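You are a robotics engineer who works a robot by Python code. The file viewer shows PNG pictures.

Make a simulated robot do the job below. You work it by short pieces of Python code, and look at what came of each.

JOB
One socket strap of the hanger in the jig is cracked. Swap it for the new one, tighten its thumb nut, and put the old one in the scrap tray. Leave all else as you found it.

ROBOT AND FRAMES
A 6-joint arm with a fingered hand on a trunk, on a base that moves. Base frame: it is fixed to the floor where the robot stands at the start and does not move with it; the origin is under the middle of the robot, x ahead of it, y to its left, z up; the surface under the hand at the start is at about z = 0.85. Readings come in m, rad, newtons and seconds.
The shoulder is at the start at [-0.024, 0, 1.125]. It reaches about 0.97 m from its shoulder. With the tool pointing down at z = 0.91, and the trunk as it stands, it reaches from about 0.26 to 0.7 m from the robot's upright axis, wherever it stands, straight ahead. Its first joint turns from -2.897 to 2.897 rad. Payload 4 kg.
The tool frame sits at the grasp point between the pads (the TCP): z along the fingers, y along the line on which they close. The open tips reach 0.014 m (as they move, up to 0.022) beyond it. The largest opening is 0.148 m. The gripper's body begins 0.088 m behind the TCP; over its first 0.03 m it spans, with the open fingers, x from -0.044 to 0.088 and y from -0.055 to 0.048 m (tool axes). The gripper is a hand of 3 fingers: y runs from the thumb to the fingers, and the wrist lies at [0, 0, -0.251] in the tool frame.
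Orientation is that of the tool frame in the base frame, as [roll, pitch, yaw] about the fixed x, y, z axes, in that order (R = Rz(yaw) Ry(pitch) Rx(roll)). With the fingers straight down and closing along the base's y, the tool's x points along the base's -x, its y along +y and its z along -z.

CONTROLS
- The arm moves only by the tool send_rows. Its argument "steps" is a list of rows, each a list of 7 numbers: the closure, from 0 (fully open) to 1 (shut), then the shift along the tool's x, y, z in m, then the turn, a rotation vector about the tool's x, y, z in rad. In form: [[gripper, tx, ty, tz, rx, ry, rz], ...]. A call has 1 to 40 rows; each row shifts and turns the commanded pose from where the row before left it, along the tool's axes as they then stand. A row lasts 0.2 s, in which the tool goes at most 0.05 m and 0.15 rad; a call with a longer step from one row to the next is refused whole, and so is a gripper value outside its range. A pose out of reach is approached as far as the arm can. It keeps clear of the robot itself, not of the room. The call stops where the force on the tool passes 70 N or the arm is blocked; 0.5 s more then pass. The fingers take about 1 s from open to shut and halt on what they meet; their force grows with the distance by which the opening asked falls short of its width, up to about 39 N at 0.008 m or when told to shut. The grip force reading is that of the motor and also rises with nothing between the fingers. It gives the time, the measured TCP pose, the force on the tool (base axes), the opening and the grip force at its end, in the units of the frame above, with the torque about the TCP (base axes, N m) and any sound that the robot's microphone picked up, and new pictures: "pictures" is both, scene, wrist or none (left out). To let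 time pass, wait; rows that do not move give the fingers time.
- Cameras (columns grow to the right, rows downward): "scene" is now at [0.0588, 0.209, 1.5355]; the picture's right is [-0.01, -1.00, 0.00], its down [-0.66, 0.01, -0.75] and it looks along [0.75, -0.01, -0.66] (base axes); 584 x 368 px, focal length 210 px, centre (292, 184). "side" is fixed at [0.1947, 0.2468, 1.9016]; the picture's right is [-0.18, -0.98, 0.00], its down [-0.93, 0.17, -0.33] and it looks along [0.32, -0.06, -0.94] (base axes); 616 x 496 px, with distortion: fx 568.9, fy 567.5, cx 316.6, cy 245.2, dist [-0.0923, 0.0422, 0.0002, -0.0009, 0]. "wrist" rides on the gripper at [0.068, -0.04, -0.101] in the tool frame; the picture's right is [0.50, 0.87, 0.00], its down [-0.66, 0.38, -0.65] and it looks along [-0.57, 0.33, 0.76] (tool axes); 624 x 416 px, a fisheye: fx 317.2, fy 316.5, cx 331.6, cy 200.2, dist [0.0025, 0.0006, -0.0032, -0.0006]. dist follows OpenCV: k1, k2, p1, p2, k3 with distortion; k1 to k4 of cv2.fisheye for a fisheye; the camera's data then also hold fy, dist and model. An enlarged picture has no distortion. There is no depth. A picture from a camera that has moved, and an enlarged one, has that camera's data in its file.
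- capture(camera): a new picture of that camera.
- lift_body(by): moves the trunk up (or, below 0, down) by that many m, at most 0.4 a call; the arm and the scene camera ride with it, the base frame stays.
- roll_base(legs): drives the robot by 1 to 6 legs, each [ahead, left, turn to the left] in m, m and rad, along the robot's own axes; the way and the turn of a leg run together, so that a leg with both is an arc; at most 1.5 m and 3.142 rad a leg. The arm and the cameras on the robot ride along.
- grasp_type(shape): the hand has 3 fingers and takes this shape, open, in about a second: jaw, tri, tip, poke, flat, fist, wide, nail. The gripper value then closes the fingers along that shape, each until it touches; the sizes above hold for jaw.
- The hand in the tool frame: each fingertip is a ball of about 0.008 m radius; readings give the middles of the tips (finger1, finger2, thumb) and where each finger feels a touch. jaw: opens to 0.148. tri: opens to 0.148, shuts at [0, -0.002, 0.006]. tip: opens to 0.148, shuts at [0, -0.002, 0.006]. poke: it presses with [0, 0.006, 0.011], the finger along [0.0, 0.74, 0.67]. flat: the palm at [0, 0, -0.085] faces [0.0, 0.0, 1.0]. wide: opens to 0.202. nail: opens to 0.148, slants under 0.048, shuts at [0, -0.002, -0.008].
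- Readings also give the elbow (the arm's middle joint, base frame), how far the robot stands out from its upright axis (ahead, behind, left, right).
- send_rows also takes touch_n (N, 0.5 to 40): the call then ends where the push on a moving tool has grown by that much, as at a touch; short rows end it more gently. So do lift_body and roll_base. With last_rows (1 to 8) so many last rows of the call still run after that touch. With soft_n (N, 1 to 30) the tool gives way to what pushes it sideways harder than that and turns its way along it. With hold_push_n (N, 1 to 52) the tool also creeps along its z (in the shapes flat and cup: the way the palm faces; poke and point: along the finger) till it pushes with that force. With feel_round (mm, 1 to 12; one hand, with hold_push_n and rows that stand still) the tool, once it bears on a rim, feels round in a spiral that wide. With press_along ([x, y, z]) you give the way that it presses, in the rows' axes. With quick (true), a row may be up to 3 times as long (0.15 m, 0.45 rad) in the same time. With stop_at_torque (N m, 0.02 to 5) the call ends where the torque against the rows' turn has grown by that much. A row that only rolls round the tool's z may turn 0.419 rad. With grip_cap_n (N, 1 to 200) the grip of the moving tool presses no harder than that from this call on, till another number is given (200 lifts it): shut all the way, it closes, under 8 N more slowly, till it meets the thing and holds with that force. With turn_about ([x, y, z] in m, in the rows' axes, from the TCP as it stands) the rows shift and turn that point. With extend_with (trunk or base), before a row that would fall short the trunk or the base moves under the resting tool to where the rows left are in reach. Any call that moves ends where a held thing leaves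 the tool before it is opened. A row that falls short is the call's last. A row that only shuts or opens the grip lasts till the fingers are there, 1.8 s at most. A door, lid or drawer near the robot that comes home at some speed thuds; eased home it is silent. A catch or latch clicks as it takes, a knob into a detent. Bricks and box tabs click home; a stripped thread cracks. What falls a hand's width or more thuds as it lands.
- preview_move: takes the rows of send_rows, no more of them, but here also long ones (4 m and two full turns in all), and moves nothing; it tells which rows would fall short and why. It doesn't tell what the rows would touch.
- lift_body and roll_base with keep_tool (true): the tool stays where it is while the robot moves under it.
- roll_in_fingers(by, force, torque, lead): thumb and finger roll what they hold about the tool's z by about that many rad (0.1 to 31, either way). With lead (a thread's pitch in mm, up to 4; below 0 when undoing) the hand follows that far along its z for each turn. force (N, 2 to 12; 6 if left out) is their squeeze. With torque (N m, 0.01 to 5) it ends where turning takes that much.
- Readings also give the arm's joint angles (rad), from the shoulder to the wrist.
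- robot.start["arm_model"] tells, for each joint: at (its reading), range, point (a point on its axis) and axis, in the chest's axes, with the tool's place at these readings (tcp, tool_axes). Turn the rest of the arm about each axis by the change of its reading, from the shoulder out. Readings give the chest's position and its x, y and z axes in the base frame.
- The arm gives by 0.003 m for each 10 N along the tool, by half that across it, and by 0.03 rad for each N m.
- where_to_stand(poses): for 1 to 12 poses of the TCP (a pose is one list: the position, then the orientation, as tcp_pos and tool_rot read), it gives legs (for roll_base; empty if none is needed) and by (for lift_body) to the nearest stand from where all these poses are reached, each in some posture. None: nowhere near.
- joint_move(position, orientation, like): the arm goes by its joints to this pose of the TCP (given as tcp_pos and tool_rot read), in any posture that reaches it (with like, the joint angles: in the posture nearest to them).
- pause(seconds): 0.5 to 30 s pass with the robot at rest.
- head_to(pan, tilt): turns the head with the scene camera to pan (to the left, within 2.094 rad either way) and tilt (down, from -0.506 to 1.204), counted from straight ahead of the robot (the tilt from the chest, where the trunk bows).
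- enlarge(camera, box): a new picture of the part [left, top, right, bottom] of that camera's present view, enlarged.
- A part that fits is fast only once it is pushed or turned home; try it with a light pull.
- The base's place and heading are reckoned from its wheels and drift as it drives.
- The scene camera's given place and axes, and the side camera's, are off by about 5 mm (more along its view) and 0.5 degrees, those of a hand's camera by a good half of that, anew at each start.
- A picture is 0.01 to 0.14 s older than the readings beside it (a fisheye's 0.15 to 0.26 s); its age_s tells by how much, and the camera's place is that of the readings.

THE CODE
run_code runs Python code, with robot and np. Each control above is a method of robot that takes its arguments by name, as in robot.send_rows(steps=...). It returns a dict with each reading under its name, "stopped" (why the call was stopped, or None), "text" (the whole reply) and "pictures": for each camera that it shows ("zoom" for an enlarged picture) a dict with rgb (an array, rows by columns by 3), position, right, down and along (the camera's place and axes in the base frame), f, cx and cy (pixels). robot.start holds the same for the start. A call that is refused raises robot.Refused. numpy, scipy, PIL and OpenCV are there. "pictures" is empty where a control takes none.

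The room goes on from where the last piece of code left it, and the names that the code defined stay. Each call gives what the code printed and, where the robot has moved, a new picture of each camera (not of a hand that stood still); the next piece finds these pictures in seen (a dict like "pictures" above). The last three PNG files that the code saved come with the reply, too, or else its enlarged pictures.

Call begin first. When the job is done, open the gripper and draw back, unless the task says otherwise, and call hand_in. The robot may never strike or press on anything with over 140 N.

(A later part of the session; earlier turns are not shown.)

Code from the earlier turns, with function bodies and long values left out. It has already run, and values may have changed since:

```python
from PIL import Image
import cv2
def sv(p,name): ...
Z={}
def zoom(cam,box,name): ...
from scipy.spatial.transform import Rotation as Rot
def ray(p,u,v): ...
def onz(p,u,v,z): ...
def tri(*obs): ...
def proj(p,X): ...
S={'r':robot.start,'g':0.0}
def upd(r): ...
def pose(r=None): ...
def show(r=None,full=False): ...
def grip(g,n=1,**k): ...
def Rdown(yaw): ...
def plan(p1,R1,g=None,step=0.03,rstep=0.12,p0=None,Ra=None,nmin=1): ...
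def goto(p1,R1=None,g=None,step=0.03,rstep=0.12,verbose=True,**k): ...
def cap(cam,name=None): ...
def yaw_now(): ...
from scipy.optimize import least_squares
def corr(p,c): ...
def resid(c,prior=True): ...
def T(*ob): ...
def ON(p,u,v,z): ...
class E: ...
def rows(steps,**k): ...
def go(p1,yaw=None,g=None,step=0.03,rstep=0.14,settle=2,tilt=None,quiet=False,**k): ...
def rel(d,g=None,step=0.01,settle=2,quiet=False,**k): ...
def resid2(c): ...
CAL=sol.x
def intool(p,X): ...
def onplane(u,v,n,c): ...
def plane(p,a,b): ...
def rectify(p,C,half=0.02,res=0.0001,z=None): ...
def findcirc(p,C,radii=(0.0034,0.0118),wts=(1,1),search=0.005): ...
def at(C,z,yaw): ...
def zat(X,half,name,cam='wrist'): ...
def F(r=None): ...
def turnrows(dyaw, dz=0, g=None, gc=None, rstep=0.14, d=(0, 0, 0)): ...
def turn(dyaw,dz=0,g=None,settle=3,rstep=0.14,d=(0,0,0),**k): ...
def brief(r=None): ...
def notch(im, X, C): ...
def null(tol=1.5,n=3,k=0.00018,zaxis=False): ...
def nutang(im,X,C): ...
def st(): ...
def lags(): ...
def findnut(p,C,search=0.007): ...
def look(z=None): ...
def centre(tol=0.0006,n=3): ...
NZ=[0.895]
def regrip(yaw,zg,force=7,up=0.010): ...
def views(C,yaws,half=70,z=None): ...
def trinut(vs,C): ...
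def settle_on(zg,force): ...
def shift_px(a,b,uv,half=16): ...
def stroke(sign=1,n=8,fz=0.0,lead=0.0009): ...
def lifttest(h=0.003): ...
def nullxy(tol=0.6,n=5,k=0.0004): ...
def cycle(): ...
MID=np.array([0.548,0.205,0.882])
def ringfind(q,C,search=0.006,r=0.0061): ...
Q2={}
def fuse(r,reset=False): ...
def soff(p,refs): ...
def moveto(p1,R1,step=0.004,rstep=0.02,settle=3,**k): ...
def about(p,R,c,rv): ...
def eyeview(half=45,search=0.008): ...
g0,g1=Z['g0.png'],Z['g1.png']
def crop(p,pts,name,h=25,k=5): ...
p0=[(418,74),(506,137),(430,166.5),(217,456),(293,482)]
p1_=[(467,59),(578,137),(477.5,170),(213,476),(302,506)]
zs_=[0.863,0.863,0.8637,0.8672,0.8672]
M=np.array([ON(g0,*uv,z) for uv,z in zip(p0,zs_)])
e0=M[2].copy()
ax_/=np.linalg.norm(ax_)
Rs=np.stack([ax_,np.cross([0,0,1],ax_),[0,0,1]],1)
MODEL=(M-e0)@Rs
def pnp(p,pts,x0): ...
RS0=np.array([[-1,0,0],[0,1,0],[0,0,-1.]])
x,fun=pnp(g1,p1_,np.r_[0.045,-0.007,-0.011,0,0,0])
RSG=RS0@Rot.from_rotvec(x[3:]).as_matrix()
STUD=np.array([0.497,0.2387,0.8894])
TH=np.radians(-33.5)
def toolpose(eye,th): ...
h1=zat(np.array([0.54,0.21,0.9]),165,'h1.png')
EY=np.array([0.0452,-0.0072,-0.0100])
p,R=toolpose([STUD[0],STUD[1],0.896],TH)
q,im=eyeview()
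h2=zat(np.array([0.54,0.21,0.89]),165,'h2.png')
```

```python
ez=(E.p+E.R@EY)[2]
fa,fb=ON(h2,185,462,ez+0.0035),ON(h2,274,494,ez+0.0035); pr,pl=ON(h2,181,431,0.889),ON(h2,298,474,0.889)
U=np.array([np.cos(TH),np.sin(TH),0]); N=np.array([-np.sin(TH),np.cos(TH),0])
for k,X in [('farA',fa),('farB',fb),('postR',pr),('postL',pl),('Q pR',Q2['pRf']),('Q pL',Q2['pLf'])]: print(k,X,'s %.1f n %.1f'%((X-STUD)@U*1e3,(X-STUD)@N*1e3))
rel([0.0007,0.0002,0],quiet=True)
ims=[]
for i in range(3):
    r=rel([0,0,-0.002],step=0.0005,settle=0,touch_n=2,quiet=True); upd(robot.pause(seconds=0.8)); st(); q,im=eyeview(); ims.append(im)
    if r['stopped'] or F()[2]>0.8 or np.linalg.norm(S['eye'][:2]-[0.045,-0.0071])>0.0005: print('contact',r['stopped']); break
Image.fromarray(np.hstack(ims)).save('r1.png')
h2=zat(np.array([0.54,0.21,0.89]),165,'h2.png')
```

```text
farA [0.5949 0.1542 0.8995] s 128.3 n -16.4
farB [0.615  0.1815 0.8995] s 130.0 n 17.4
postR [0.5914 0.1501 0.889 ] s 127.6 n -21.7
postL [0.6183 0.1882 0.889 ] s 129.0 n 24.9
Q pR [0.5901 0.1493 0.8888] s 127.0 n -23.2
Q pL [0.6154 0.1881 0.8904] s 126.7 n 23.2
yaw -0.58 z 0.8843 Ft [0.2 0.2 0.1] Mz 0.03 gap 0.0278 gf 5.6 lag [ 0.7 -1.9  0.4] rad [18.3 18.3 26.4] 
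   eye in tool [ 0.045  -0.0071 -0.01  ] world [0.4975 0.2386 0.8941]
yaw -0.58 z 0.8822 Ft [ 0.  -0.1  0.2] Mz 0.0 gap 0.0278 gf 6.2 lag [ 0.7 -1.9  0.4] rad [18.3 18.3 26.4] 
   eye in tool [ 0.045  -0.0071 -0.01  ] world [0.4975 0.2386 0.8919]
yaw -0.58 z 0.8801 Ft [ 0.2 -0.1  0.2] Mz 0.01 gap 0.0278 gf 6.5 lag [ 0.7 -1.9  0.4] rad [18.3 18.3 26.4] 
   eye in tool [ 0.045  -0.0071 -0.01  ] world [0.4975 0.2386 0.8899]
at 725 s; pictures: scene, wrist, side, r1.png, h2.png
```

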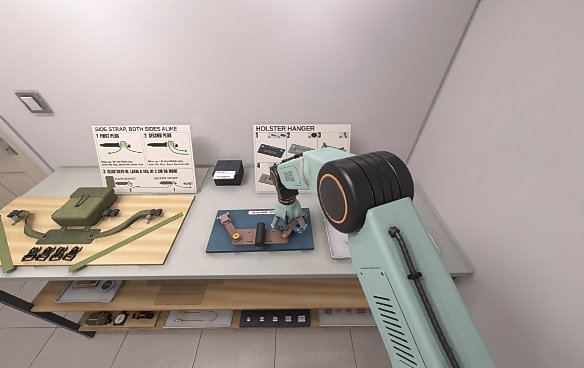

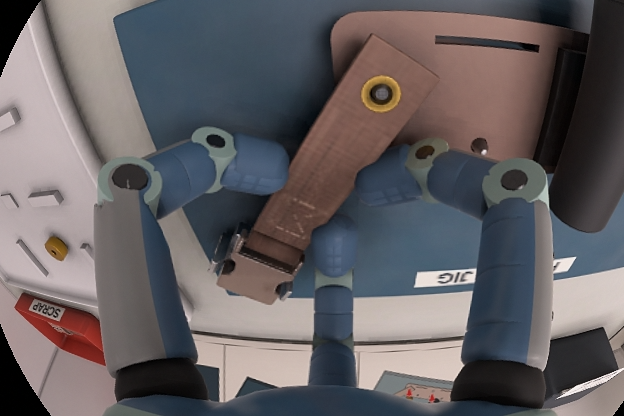

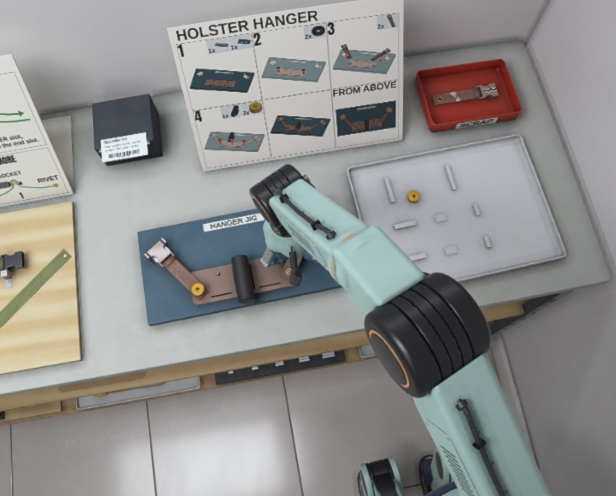

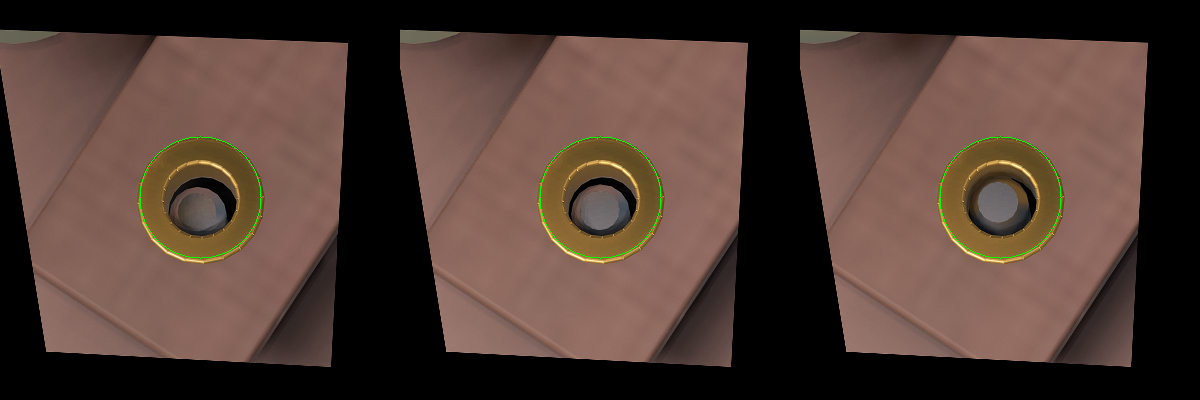

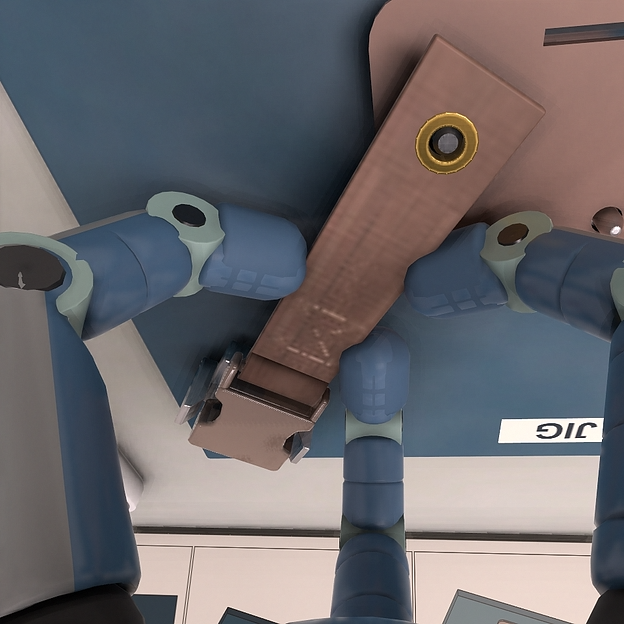

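```python
ims=[]
for i in range(4):
    r=rel([0,0,-0.0017],step=0.0005,settle=0,touch_n=2.5,quiet=True); s_=r['stopped']; r=upd(robot.pause(seconds=0.8)); st(); print(r.get('touch')); q,im=eyeview(); ims.append(im)
    if s_ or F()[2]>1.2 or np.linalg.norm(S['eye'][:2]-[0.045,-0.0071])>0.0007: print('contact',s_); break
Image.fromarray(np.hstack(ims)).save('r1.png')
h2=zat(np.array([0.54,0.21,0.885]),165,'h2.png')
zc=zoom('scene',[270,205,320,250],'b2.png')
```

```text
yaw -0.58 z 0.8786 Ft [-0.1 -0.3  0.3] Mz 0.0 gap 0.0278 gf 5.6 lag [ 0.7 -1.9  0.4] rad [18.3 18.3 26.4] 
[[0.0152, 0.0038, -0.0088], [-0.015, 0.0053, -0.0088], [-0.0002, -0.0203, -0.0079]]
   eye in tool [ 0.045  -0.0071 -0.01  ] world [0.4974 0.2385 0.8883]
yaw -0.58 z 0.8768 Ft [-0.   1.   0.3] Mz 0.0 gap 0.0278 gf 5.8 lag [ 2.1 -1.9  0.4] rad [18.5 18.3 26.4] 
[[0.0146, 0.0053, -0.0092], [-0.0151, 0.0053, -0.0086], [-0.0001, -0.0198, -0.0081]]
   eye in tool [ 0.045  -0.0069 -0.01  ] world [0.4975 0.2387 0.8866]
yaw -0.58 z 0.8751 Ft [0.  0.3 0.1] Mz 0.02 gap 0.0278 gf 5.7 lag [ 2.1 -1.9  0.4] rad [18.5 18.3 26.4] 
[[0.0147, 0.0048, -0.0089], [-0.0148, 0.0048, -0.0081], [0.0, -0.0196, -0.0074]]
   eye in tool [ 0.045  -0.0069 -0.01  ] world [0.4975 0.2387 0.8849]
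yaw -0.58 z 0.8757 Ft [ 0.1  0.3 -0.6] Mz -0.01 gap 0.0282 gf 5.7 lag [ 1.3 -1.9  0.4] rad [17.5 18.3 26.4] 
[[0.0149, 0.0058, -0.0071], [-0.0148, 0.0043, -0.0099], [-0.0006, -0.0202, -0.008]]
   eye in tool [ 0.0447 -0.0067 -0.01  ] world [0.4983 0.2381 0.8855]
contact stopped in row 4: the force on the tool changed by as much as was asked; the commanded pose now lies on the row's line, as far along as the tool got
b2.png {'position': array([0.057 , 0.2093, 1.5355]), 'right': array([-0.0129, -0.9999,  0.    ]), 'down': array([-0.6647,  0.0086, -0.7471]), 'along': array([ 0.747 , -0.0097, -0.6647]), 'f': 1720.7, 'cx': 267.5, 'cy': -171.7, 'age_s': 0.04} (368, 584, 3)
at 732 s; pictures: scene, wrist, side, r1.png, h2.png, b2.png
```

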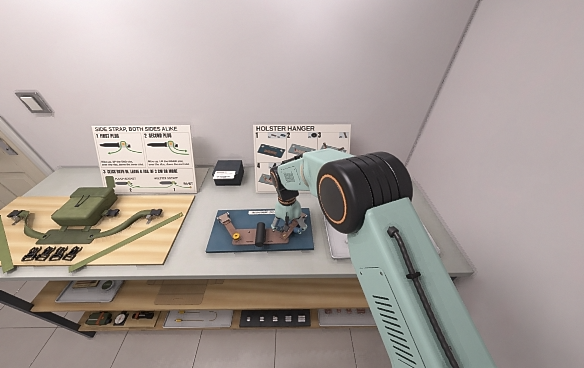

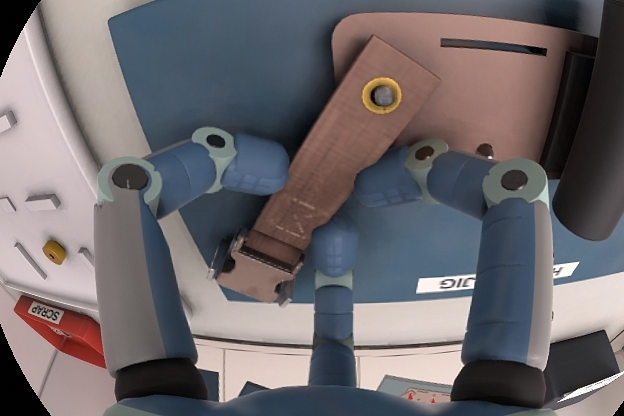

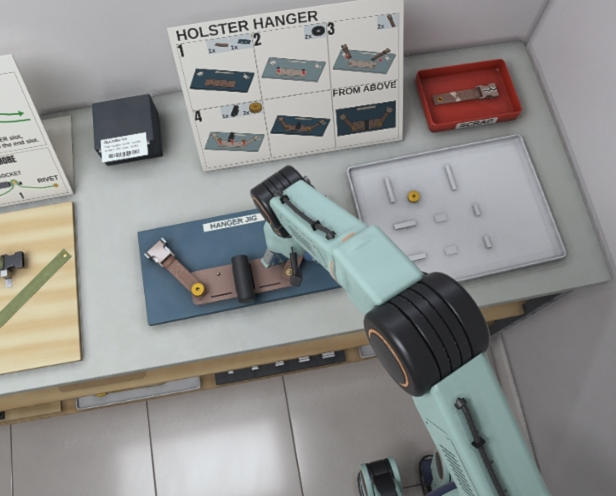

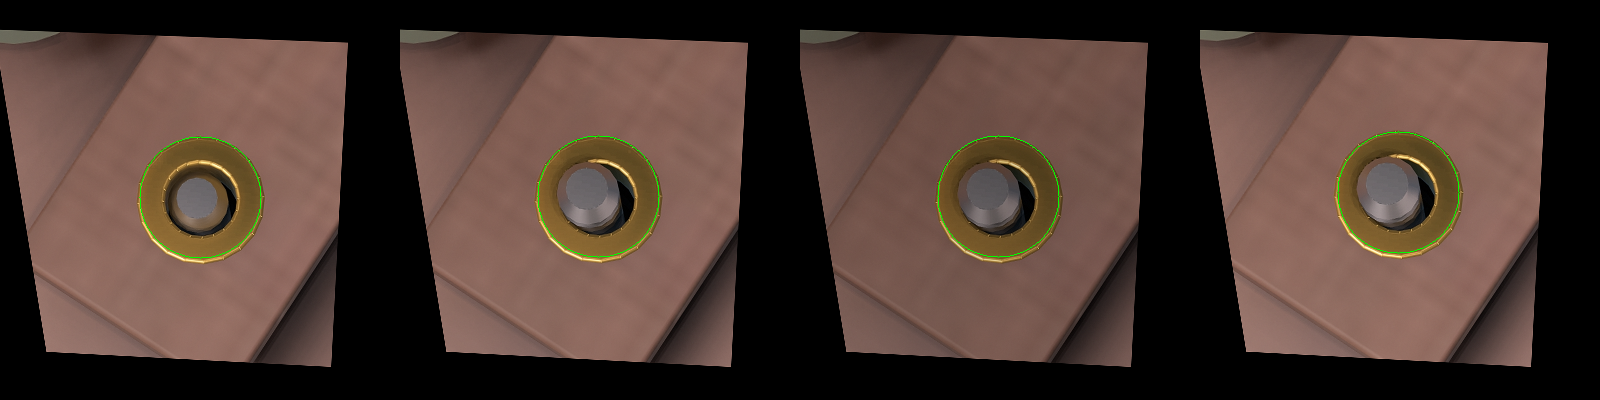

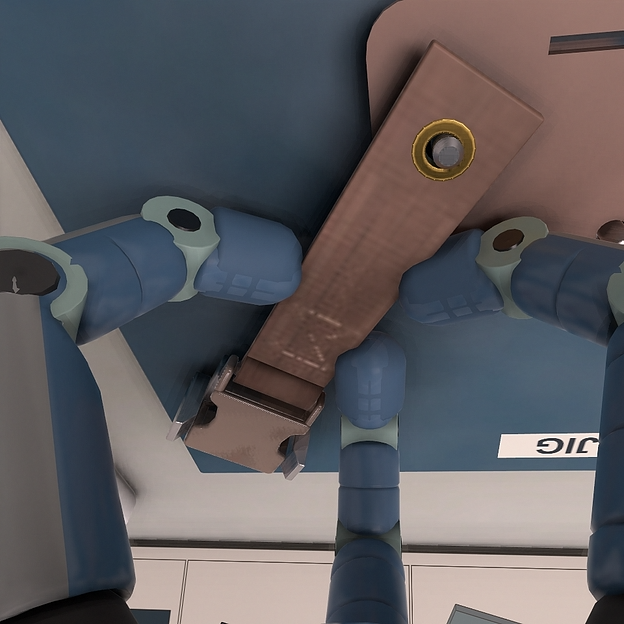

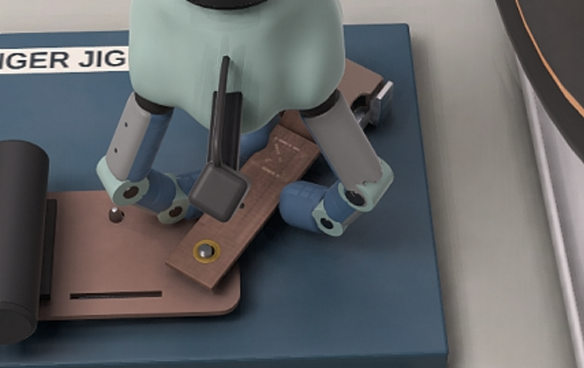

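```python
rel([0,0,0.0008],quiet=True)
r=grip(0.70,4); st(); print(r.get('touch')); q,im=eyeview()
r=rel([0,0,0.012],step=0.001,quiet=True); st(); print(r.get('touch'))
rel([0,0,0.025],step=0.005,quiet=True); st()
h3=zat(np.array([0.54,0.21,0.885]),150,'h3.png')
qe=zat(STUD,40,None); X,im2=ringfind(qe,np.array([STUD[0],STUD[1],0.8835])); print(X); Image.fromarray(np.hstack([im,im2])).save('r1.png')
zc=zoom('scene',[270,205,320,250],'b2.png')
```

```text
yaw -0.58 z 0.8770 Ft [-0.   0.3 -2.3] Mz 0.02 gap 0.0481 gf 0.0 lag [-0.5  0.1  0.1] rad [33.8 30.7 30.1] 
[[0.0237, 0.018, 0.0013], None, None]
   eye in tool [ 0.0467 -0.0085 -0.01  ] world [0.4949 0.238  0.8869]
yaw -0.58 z 0.8882 Ft [ 0.2 -0.1  0.2] Mz 0.01 gap 0.0463 gf 0.0 lag [-0.3  0.1  0.1] rad [29.9 30.7 30.9] 
None
yaw -0.58 z 0.9131 Ft [-0.6 -0.2  0.1] Mz 0.01 gap 0.0463 gf 0.1 lag [-0.3  0.1  0.1] rad [29.9 30.7 30.9] 
[0.4972 0.2385 0.8835]
b2.png {'position': array([0.0571, 0.2093, 1.5355]), 'right': array([-0.0129, -0.9999,  0.    ]), 'down': array([-0.6647,  0.0086, -0.7471]), 'along': array([ 0.747 , -0.0097, -0.6648]), 'f': 1720.7, 'cx': 267.5, 'cy': -171.7, 'age_s': 0.023} (368, 584, 3)
at 740 s; pictures: scene, wrist, side, h3.png, r1.png, b2.png
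```

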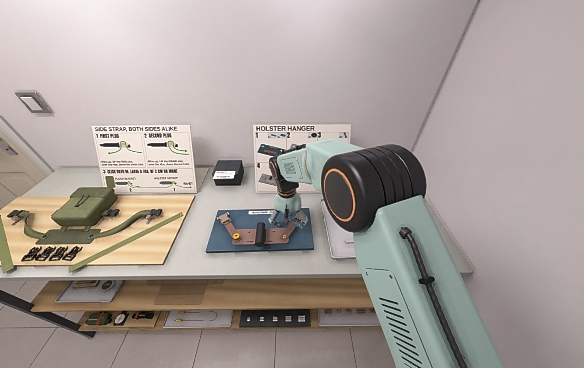

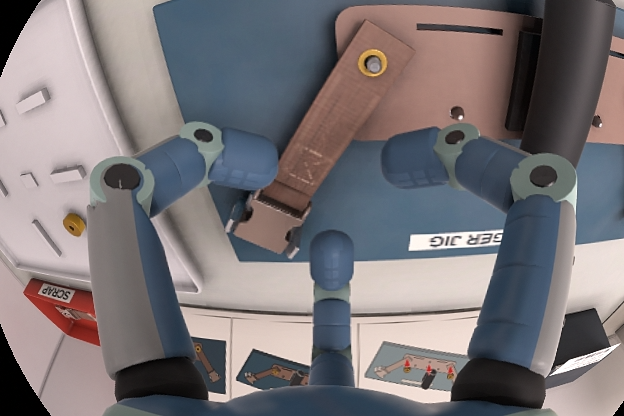

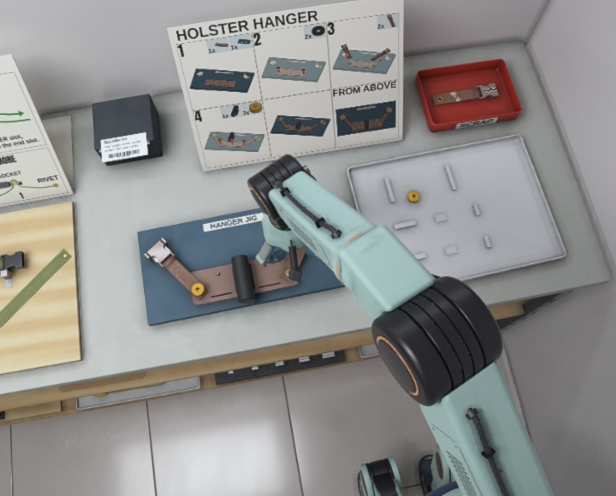

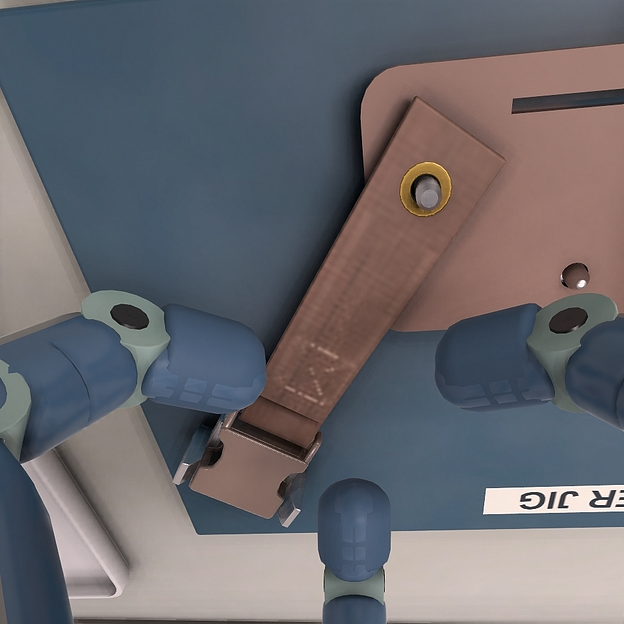

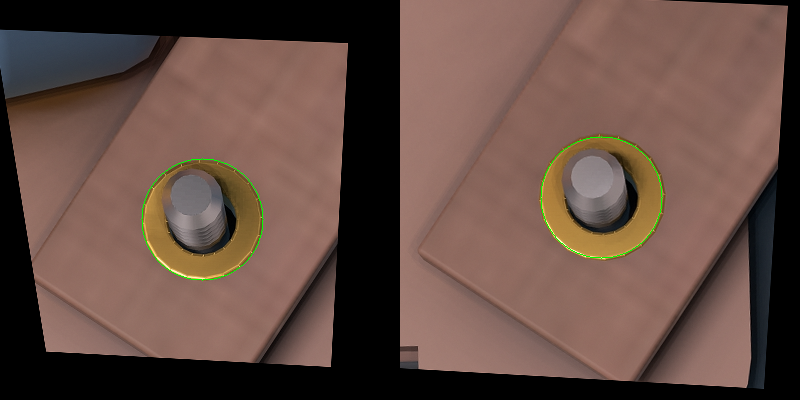

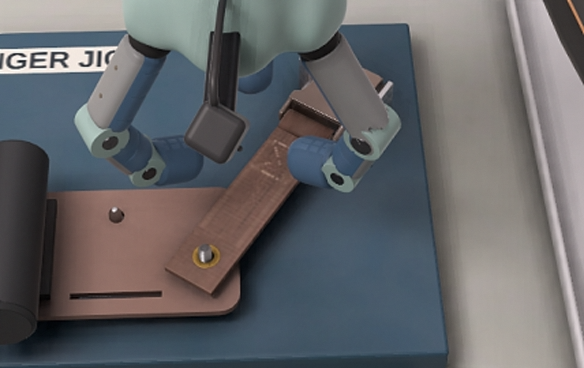

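```python
rel([0,0,0.04],quiet=True); S['yaw']=yaw_now(); V=[]
for i,y in enumerate([-2.7,-0.59,1.5]):
    go([MID[0],MID[1],0.955],y,g=0.0,quiet=True); 
    V.append(zat(MID,135,'v%d.png'%i))
```

```text
at 752 s; pictures: scene, wrist, side, v0.png, v1.png, v2.png
```

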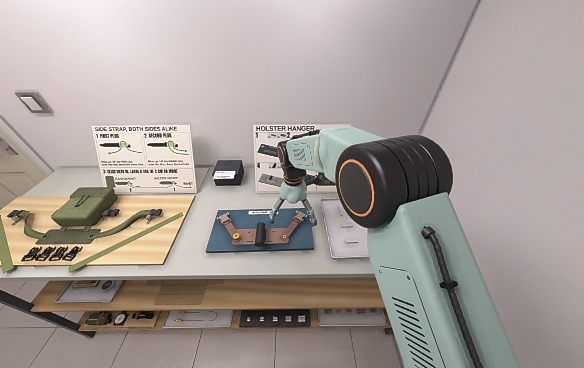

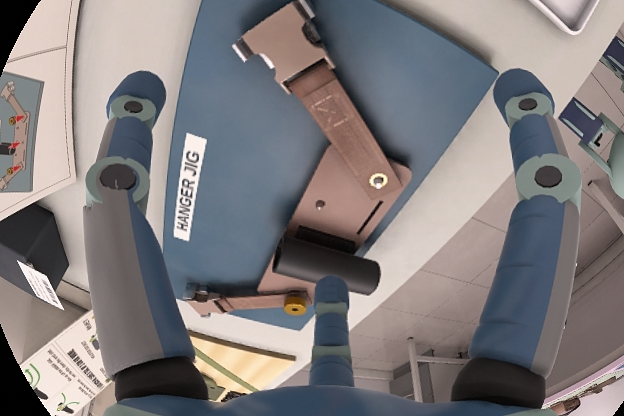

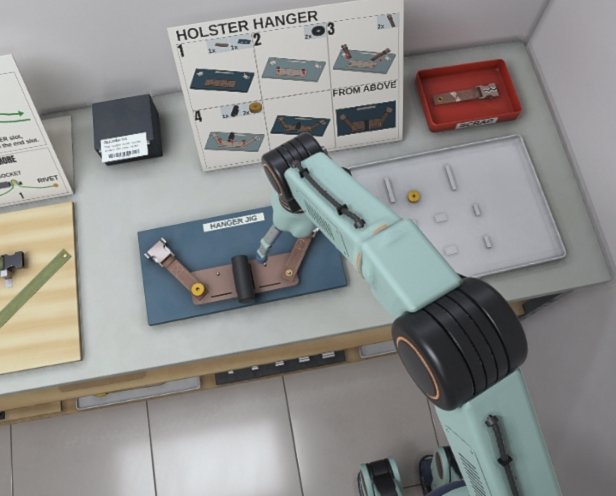

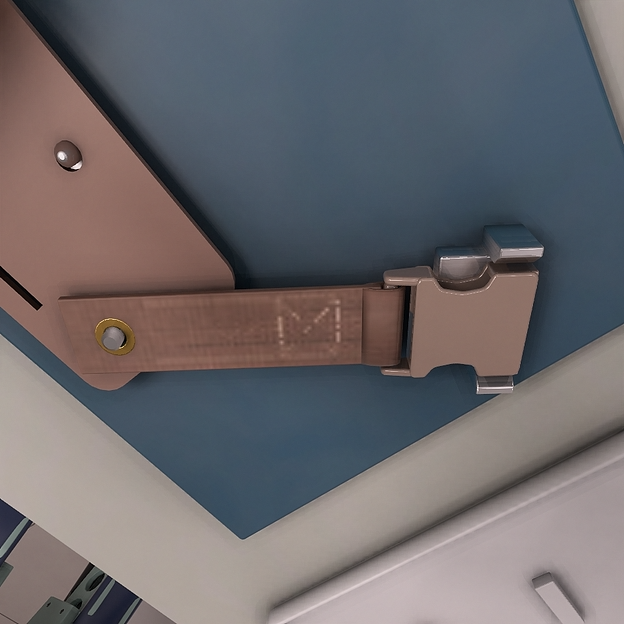

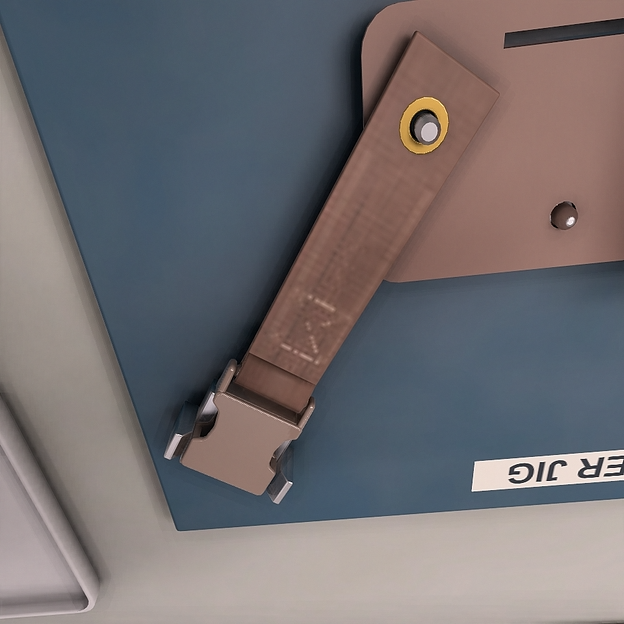

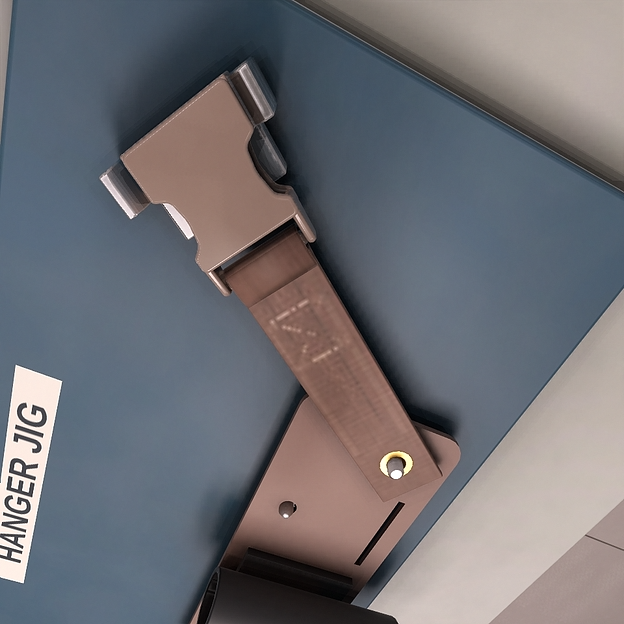

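```python
v0,v1,v2=V
for k,ob in {'studtip':[(v0,109,339),(v1,429,132),(v2,396,475)],'eye':[(v0,115,336),(v1,424,125),(v2,396,464)],'B':[(v0,59,298),(v1,499,94),(v2,383,502)],
  'farL':[(v0,539,273),(v1,259,495),(v2,120,158)],'farR':[(v0,520,374),(v1,180,460),(v2,221,78)],'pin':[(v0,62,156),(v1,570,221),(v2,286,514)]}.items():
    Q2[k],res=T(*ob); print(k,Q2[k],res)
STUD=Q2['studtip'].copy()
NUT=np.array([0.6155,-0.0349,0.866]); NZ[0]=0.866; GC=np.array([-0.0003,0.0005,0]); YP=1.25
go(at(NUT,0.94,YP),YP,g=0.755,quiet=True)
go(at(NUT,0.88,YP),YP,step=0.01,quiet=True); im=look(0.866); 
Image.fromarray(im).save('r1.png')
```

```text
studtip [0.4963 0.2395 0.8882] [0.0008, 0.0011, 0.0006]
eye [0.4958 0.2386 0.8828] [0.0003, 0.0006, 0.0003]
B [0.4908 0.2569 0.8826] [0.0004, 0.0007, 0.0006]
farL [0.6124 0.1815 0.8864] [0.0005, 0.0011, 0.0007]
farR [0.5947 0.1543 0.8859] [0.0008, 0.0011, 0.001]
pin [0.5222 0.281  0.8812] [0.0005, 0.0006, 0.0]
   nut [ 0.6147 -0.0333  0.866 ] tool [-0.0018  0.002   0.0134] ang 34.0 notch 32 R 119.0
at 756 s; pictures: scene, wrist, side, r1.png
```

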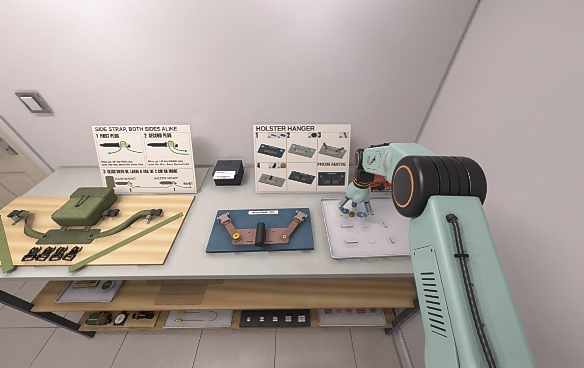

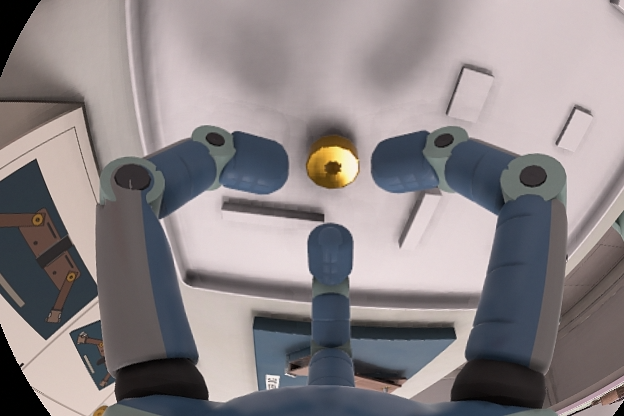

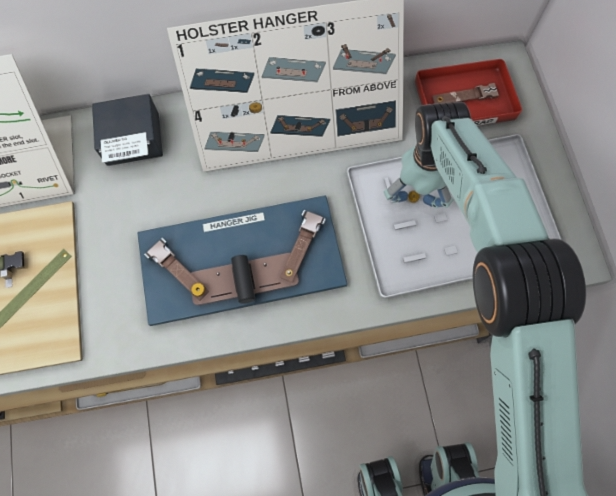

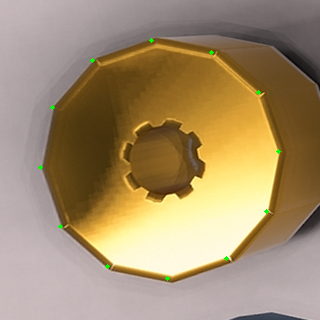

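```python
d=E.R@((S['Xt']-GC)*[1,1,0]); d[2]=0.862-E.p[2]; rel(d,step=0.004,quiet=True); im=centre()
r=rel([0,0,-0.012],step=0.0007,settle=0,touch_n=2.5); print(r.get('touch'))
rel([0,0,0.0006],quiet=True); zf=E.p[2]; im=look(0.866)
grip(1.0,1,grip_cap_n=7); r=grip(1.0,8); st(); print(r['fingertips'],r.get('touch')); im1=look(0.866)
rel([0,0,0.02],step=0.003,settle=4,quiet=True); st(); print(S['r'].get('touch'))
HZ=0.866-zf
NUT=E.p.copy(); im2=look(E.p[2]+HZ); print(HZ)
Image.fromarray(np.hstack([im,im1,im2])).save('r1.png')
```

```text
nut [ 0.6145 -0.0324  0.866 ] tool [-0.0012  0.0007 -0.0035] ang 34.0 notch 32 R 119.0
   nut [ 0.6144 -0.0331  0.866 ] tool [-0.      0.0004 -0.0035] ang 34.0 notch 32 R 119.0
t 761.7 stop stopped in row 13: the force on the tool changed by as much as was asked; the commanded pose now lies on the row's line, as far along as the tool got pos [0.6141, -0.0327, 0.8553] rot [3.141, 0.005, -1.889] F [-0.5, 0.2, -0.1] M [0.0, 0.04, -0.03] gap 0.036 gf 0.1
   est [ 0.614  -0.0332  0.8551]
[None, [-0.0349, 0.0149, -0.005], None]
   nut [ 0.6135 -0.0328  0.866 ] tool [-0.0003  0.0007 -0.0103] ang 34.0 notch 32 R 121.0
yaw 1.25 z 0.8557 Ft [ 0.  -0.   0.1] Mz -0.01 gap 0.0204 gf 4.6 lag [ 0.2  1.1 -0.2] rad [16.3 17.7 18.4] 
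[[0.014, 0.0083, -0.0079], [-0.0159, 0.0079, -0.0092], [-0.0002, -0.0184, -0.0089]] [[0.0094, 0.0048, -0.0081], [-0.0098, 0.0045, -0.0087], [-0.0004, -0.0126, -0.0082]]
   nut [ 0.6159 -0.03    0.866 ] tool [-0.0038 -0.0008 -0.0103] ang 37.0 notch 37 R 119.0
yaw 1.25 z 0.8758 Ft [0.2 0.3 0.5] Mz -0.02 gap 0.0204 gf 5.0 lag [ 0.2  1.1 -0.2] rad [16.3 17.7 18.4] 
[[0.0084, 0.0052, -0.0081], [-0.0098, 0.0049, -0.0094], [-0.001, -0.013, -0.0096]]
   nut [ 0.6165 -0.0301  0.8861] tool [-0.0037 -0.0008 -0.0103] ang 37.0 notch 37 R 119.0
0.01031771509420465
at 768 s; pictures: scene, wrist, side, r1.png
```

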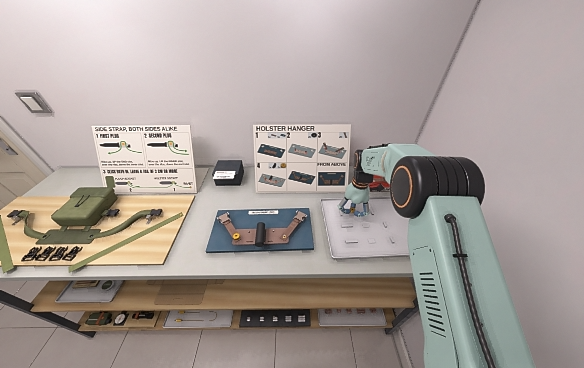

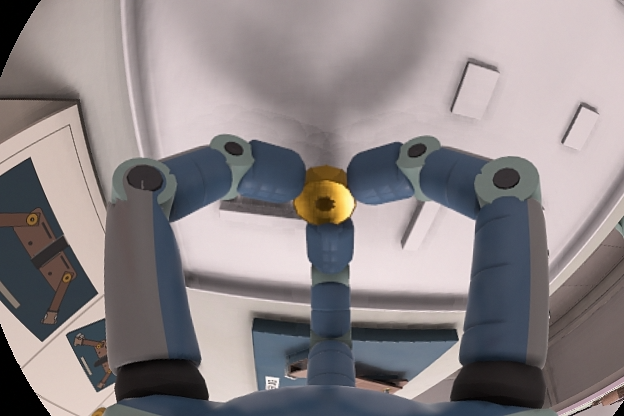

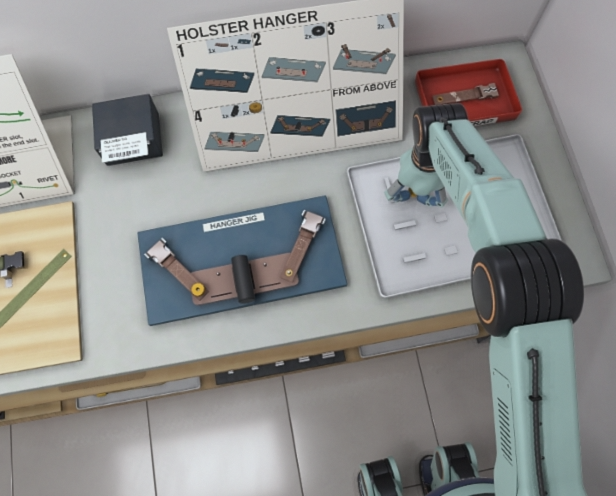

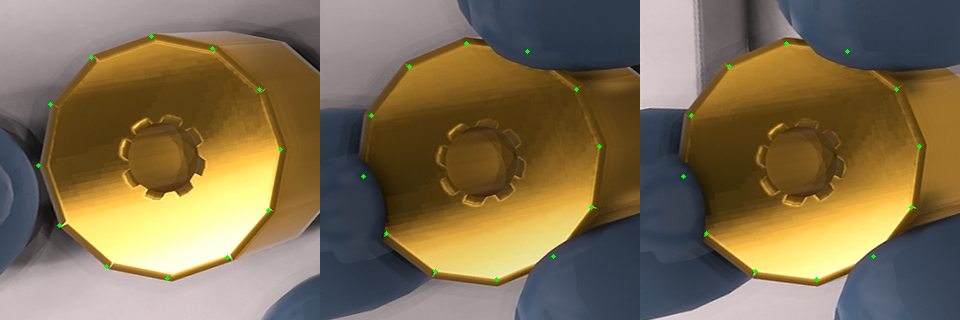

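```python
qn=zat(E.p+E.R@np.array([-0.002,-0.001,-0.008]),48,'nh.png')
```

```text
at 768 s; pictures: nh.png
```

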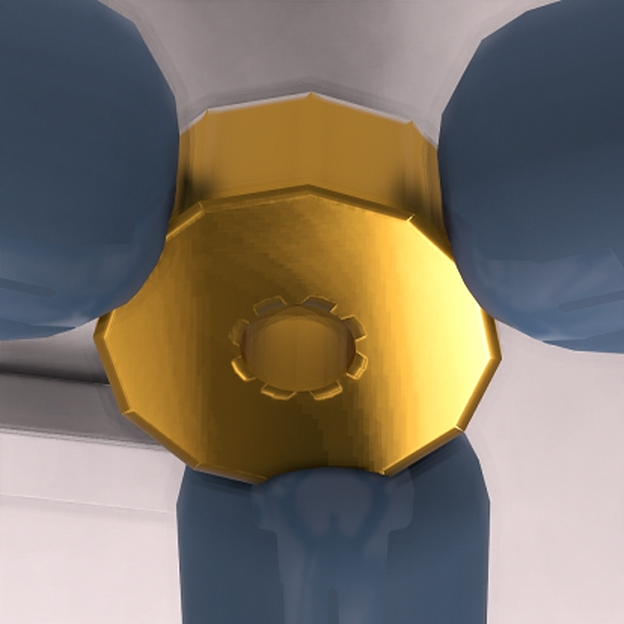

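```python
def prism(c,rv,a0,Rr,H,idx,bot):
    M=Rot.from_rotvec([rv[0],rv[1],0]).as_matrix(); a=a0-np.radians(30)*np.array(idx)
    return c+(M@np.stack([Rr*np.cos(a),Rr*np.sin(a),-0.0005-(H-0.001)*np.array(bot)])).T
def fitnut(p,obs,c0,Rr=None,H=None,level=False):
    cp=corr(p,CAL); idx=[o[0] for o in obs]; bot=[o[1] for o in obs]; uv=np.array([o[2:] for o in obs],float)
    X0=onz(cp,*uv[0],c0[2]); a0=np.arctan2(*(X0-c0)[[1,0]])
    def f(x):
        Xs=prism(x[:3],x[3:5],x[5],Rr or x[6],H or x[7],idx,bot); r=np.concatenate([proj(cp,X)-u_ for X,u_ in zip(Xs,uv)])
        if level: r=np.r_[r,x[3:5]*1e4,(x[2]-c0[2])*1e6]
        return np.r_[r,(x[6]-0.012)*10,(x[7]-0.012)*10]
    s=least_squares(f,np.r_[c0,0,0,a0,0.012,0.012],x_scale=[1e-3]*3+[1e-2]*3+[1e-3]*2); return s.x,np.sqrt(np.mean(s.fun**2))
npz=Z['np.png']
ob0=[(0,0,300,234),(1,0,358,243),(2,0,403,277),(3,0,423,326),(4,0,410,374),(5,0,371,408),(6,0,317,422),(7,0,262,414),(8,0,216,383),(9,0,195,335),(10,0,204,284),(11,0,244,247),(0,1,300,187),(1,1,358,197),(11,1,243,202),(2,1,403,231)]
x0,e_=fitnut(npz,ob0,np.array([0.6157,-0.0342,0.866]),level=True); print(x0,e_)
RN,HN=x0[6],x0[7]
ob1=[(0,0,308,186),(1,0,412,216),(3,0,501,359),(4,0,465,431),(7,0,195,469),(8,0,123,414),(9,0,93,338),(11,0,202,202),(0,1,311,92),(1,1,414,121),(11,1,207,110)]
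x1,e_=fitnut(qn,ob1,E.p+E.R@np.array([-0.002,-0.001,-0.012]),RN,HN); print(x1,e_)
ax_=Rot.from_rotvec([x1[3],x1[4],0]).as_matrix()[:,2]
print('top in tool',intool(qn,x1[:3]),'bottom in tool',intool(qn,x1[:3]-HN*ax_),'tilt deg',np.degrees(x1[3:5]),'axis in tool',E.R.T@ax_)
```

```text
[ 0.6155 -0.0342  0.866   0.      0.     -2.5622  0.0124  0.0106] 1.5896987136757346
[ 0.6163 -0.0305  0.887   0.0099  0.0111 -1.4337  0.012   0.012 ] 1.2130691429737925
top in tool [-0.0033 -0.0008 -0.0112] bottom in tool [-0.0033 -0.0006 -0.0007] tilt deg [0.5659 0.6377] axis in tool [ 0.0017 -0.0131 -0.9999]
at 768 s; pictures: none, as the robot has not moved
```

```python
GC=np.array([-0.0029,-0.0009,0]); HZ=0.0118; YS=1.57
rel([0,0,0.06],step=0.01,quiet=True)
go(at(STUD,0.94,YS),YS,step=0.015,quiet=True)
go(at(STUD,0.918,YS),YS,step=0.005,quiet=True); st()
NUT=np.array([STUD[0],STUD[1],0.895]); im=look(E.p[2]+HZ)
qs=zat(STUD,40,'st1.png')
X,ims=findcirc(qs,STUD,radii=(0.0018,),wts=(1,),search=0.004); print('stud',X,intool(qs,X))
Image.fromarray(np.hstack([ims,cv2.resize(im,(400,400))])).save('r1.png')
zc=zoom('scene',[268,216,304,246],'b2.png')
```

```text
yaw 1.57 z 0.9177 Ft [-0.2  0.2  0.2] Mz -0.02 gap 0.0212 gf 5.5 lag [0.2 1.1 0.5] rad [16.3 17.7 18.9] 
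   nut [0.4968 0.2389 0.9295] tool [-0.0025 -0.0011 -0.0118] ang 55.0 notch 9 R 117.0
stud [0.4971 0.2401 0.8882] [-0.0037 -0.0014  0.0295]
b2.png {'position': array([0.0571, 0.2092, 1.5355]), 'right': array([-0.0129, -0.9999,  0.    ]), 'down': array([-0.6647,  0.0086, -0.7471]), 'along': array([ 0.747 , -0.0096, -0.6647]), 'f': 2581.0, 'cx': 365.6, 'cy': -392.5, 'age_s': 0.019} (368, 584, 3)
at 776 s; pictures: scene, wrist, side, st1.png, r1.png, b2.png
```

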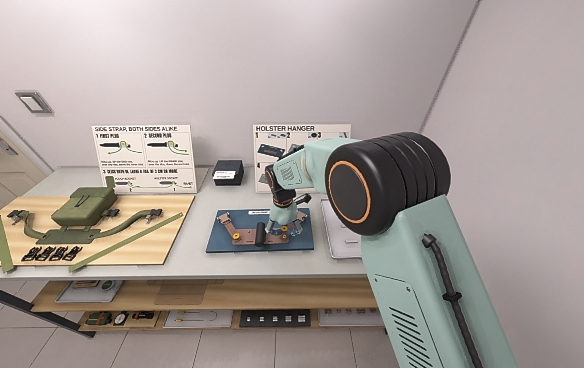

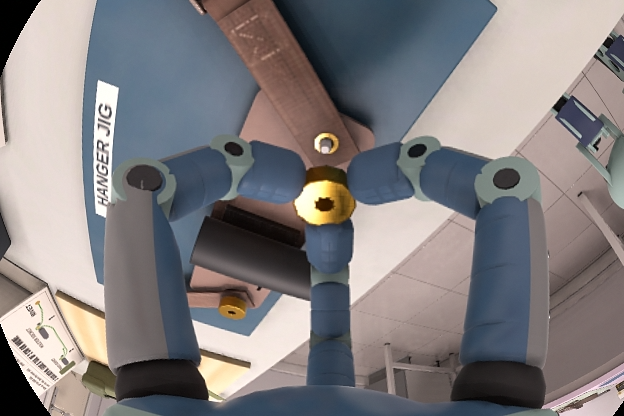

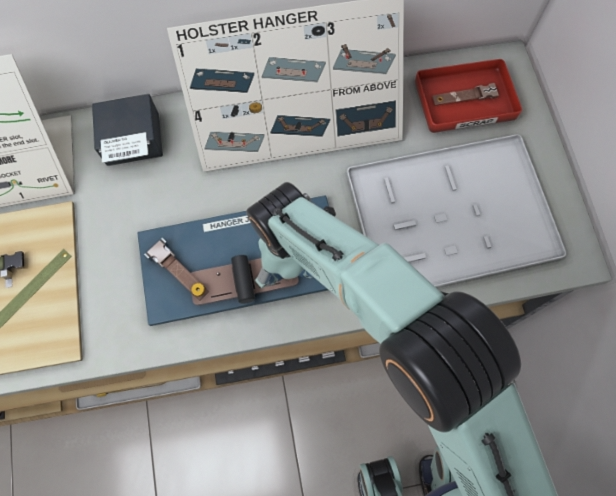

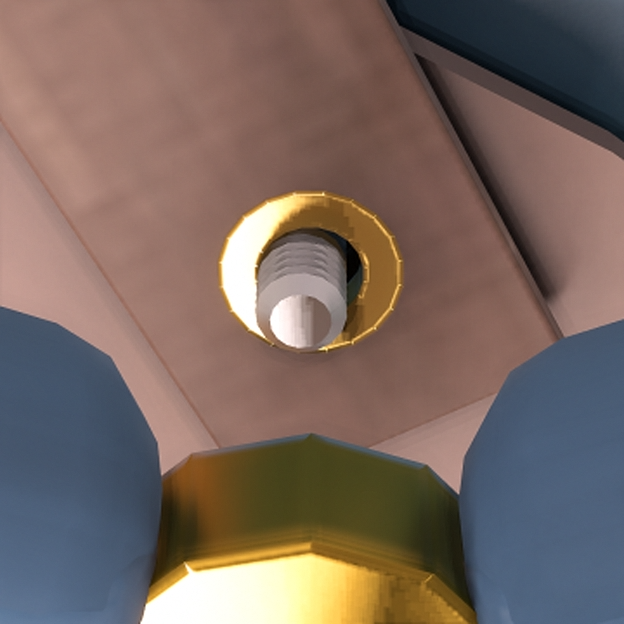

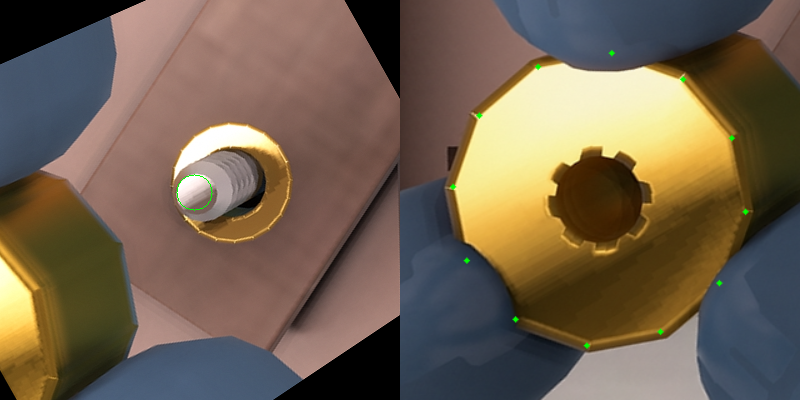

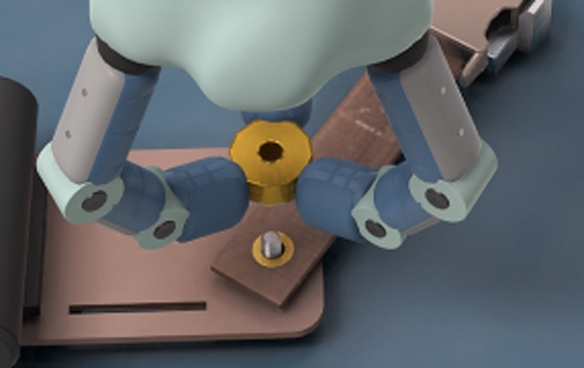

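```python
GC=np.array([-0.0025,-0.0011,0])
rel([0.0003,0.001,0],quiet=True)
rel([0,0,0.905-E.p[2]],step=0.004,quiet=True)
qs=zat(STUD,40,'st1.png'); X,ims=findcirc(qs,STUD,radii=(0.0018,),wts=(1,),search=0.004); print('stud',X,intool(qs,X))
zc=zoom('scene',[268,216,304,246],'b2.png')
rel([0,0,0.893-E.p[2]],step=0.004,quiet=True)
r=rel([0,0,-0.010],step=0.0005,settle=0,touch_n=2.5); r=upd(robot.pause(seconds=1)); st(); im=look(E.p[2]+HZ)
zc=zoom('scene',[268,216,304,246],'c2.png')
```

```text
stud [0.4997 0.2386 0.8882] [-0.0012 -0.0033  0.017 ]
b2.png {'position': array([0.057 , 0.2092, 1.5355]), 'right': array([-0.0129, -0.9999,  0.    ]), 'down': array([-0.6647,  0.0086, -0.7471]), 'along': array([ 0.747 , -0.0096, -0.6647]), 'f': 2581.0, 'cx': 365.6, 'cy': -392.5, 'age_s': 0.025} (368, 584, 3)
t 782.3 stop stopped in row 13: the force on the tool changed by as much as was asked; the commanded pose now lies on the row's line, as far along as the tool got pos [0.4978, 0.2382, 0.889] rot [-3.14, -0.002, -1.575] F [-0.1, 0.8, 0.5] M [0.0, 0.01, 0.01] gap 0.0212 gf 5.7
   est [0.4976 0.2385 0.8885]
yaw 1.57 z 0.8885 Ft [-0.3 -0.  -0.9] Mz -0.02 gap 0.0201 gf 5.2 lag [-1.9 -0.5  0.4] rad [16.8 15.9 19.4] 
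   nut [0.4993 0.2409 0.9003] tool [-0.0024 -0.0017 -0.0118] ang 57.0 notch 10 R 116.0
c2.png {'position': array([0.0569, 0.2092, 1.5355]), 'right': array([-0.0129, -0.9999,  0.    ]), 'down': array([-0.6646,  0.0086, -0.7471]), 'along': array([ 0.7471, -0.0096, -0.6647]), 'f': 2581.0, 'cx': 365.6, 'cy': -392.5, 'age_s': 0.016} (368, 584, 3)
at 783 s; pictures: scene, wrist, side, st1.png, b2.png, c2.png
```

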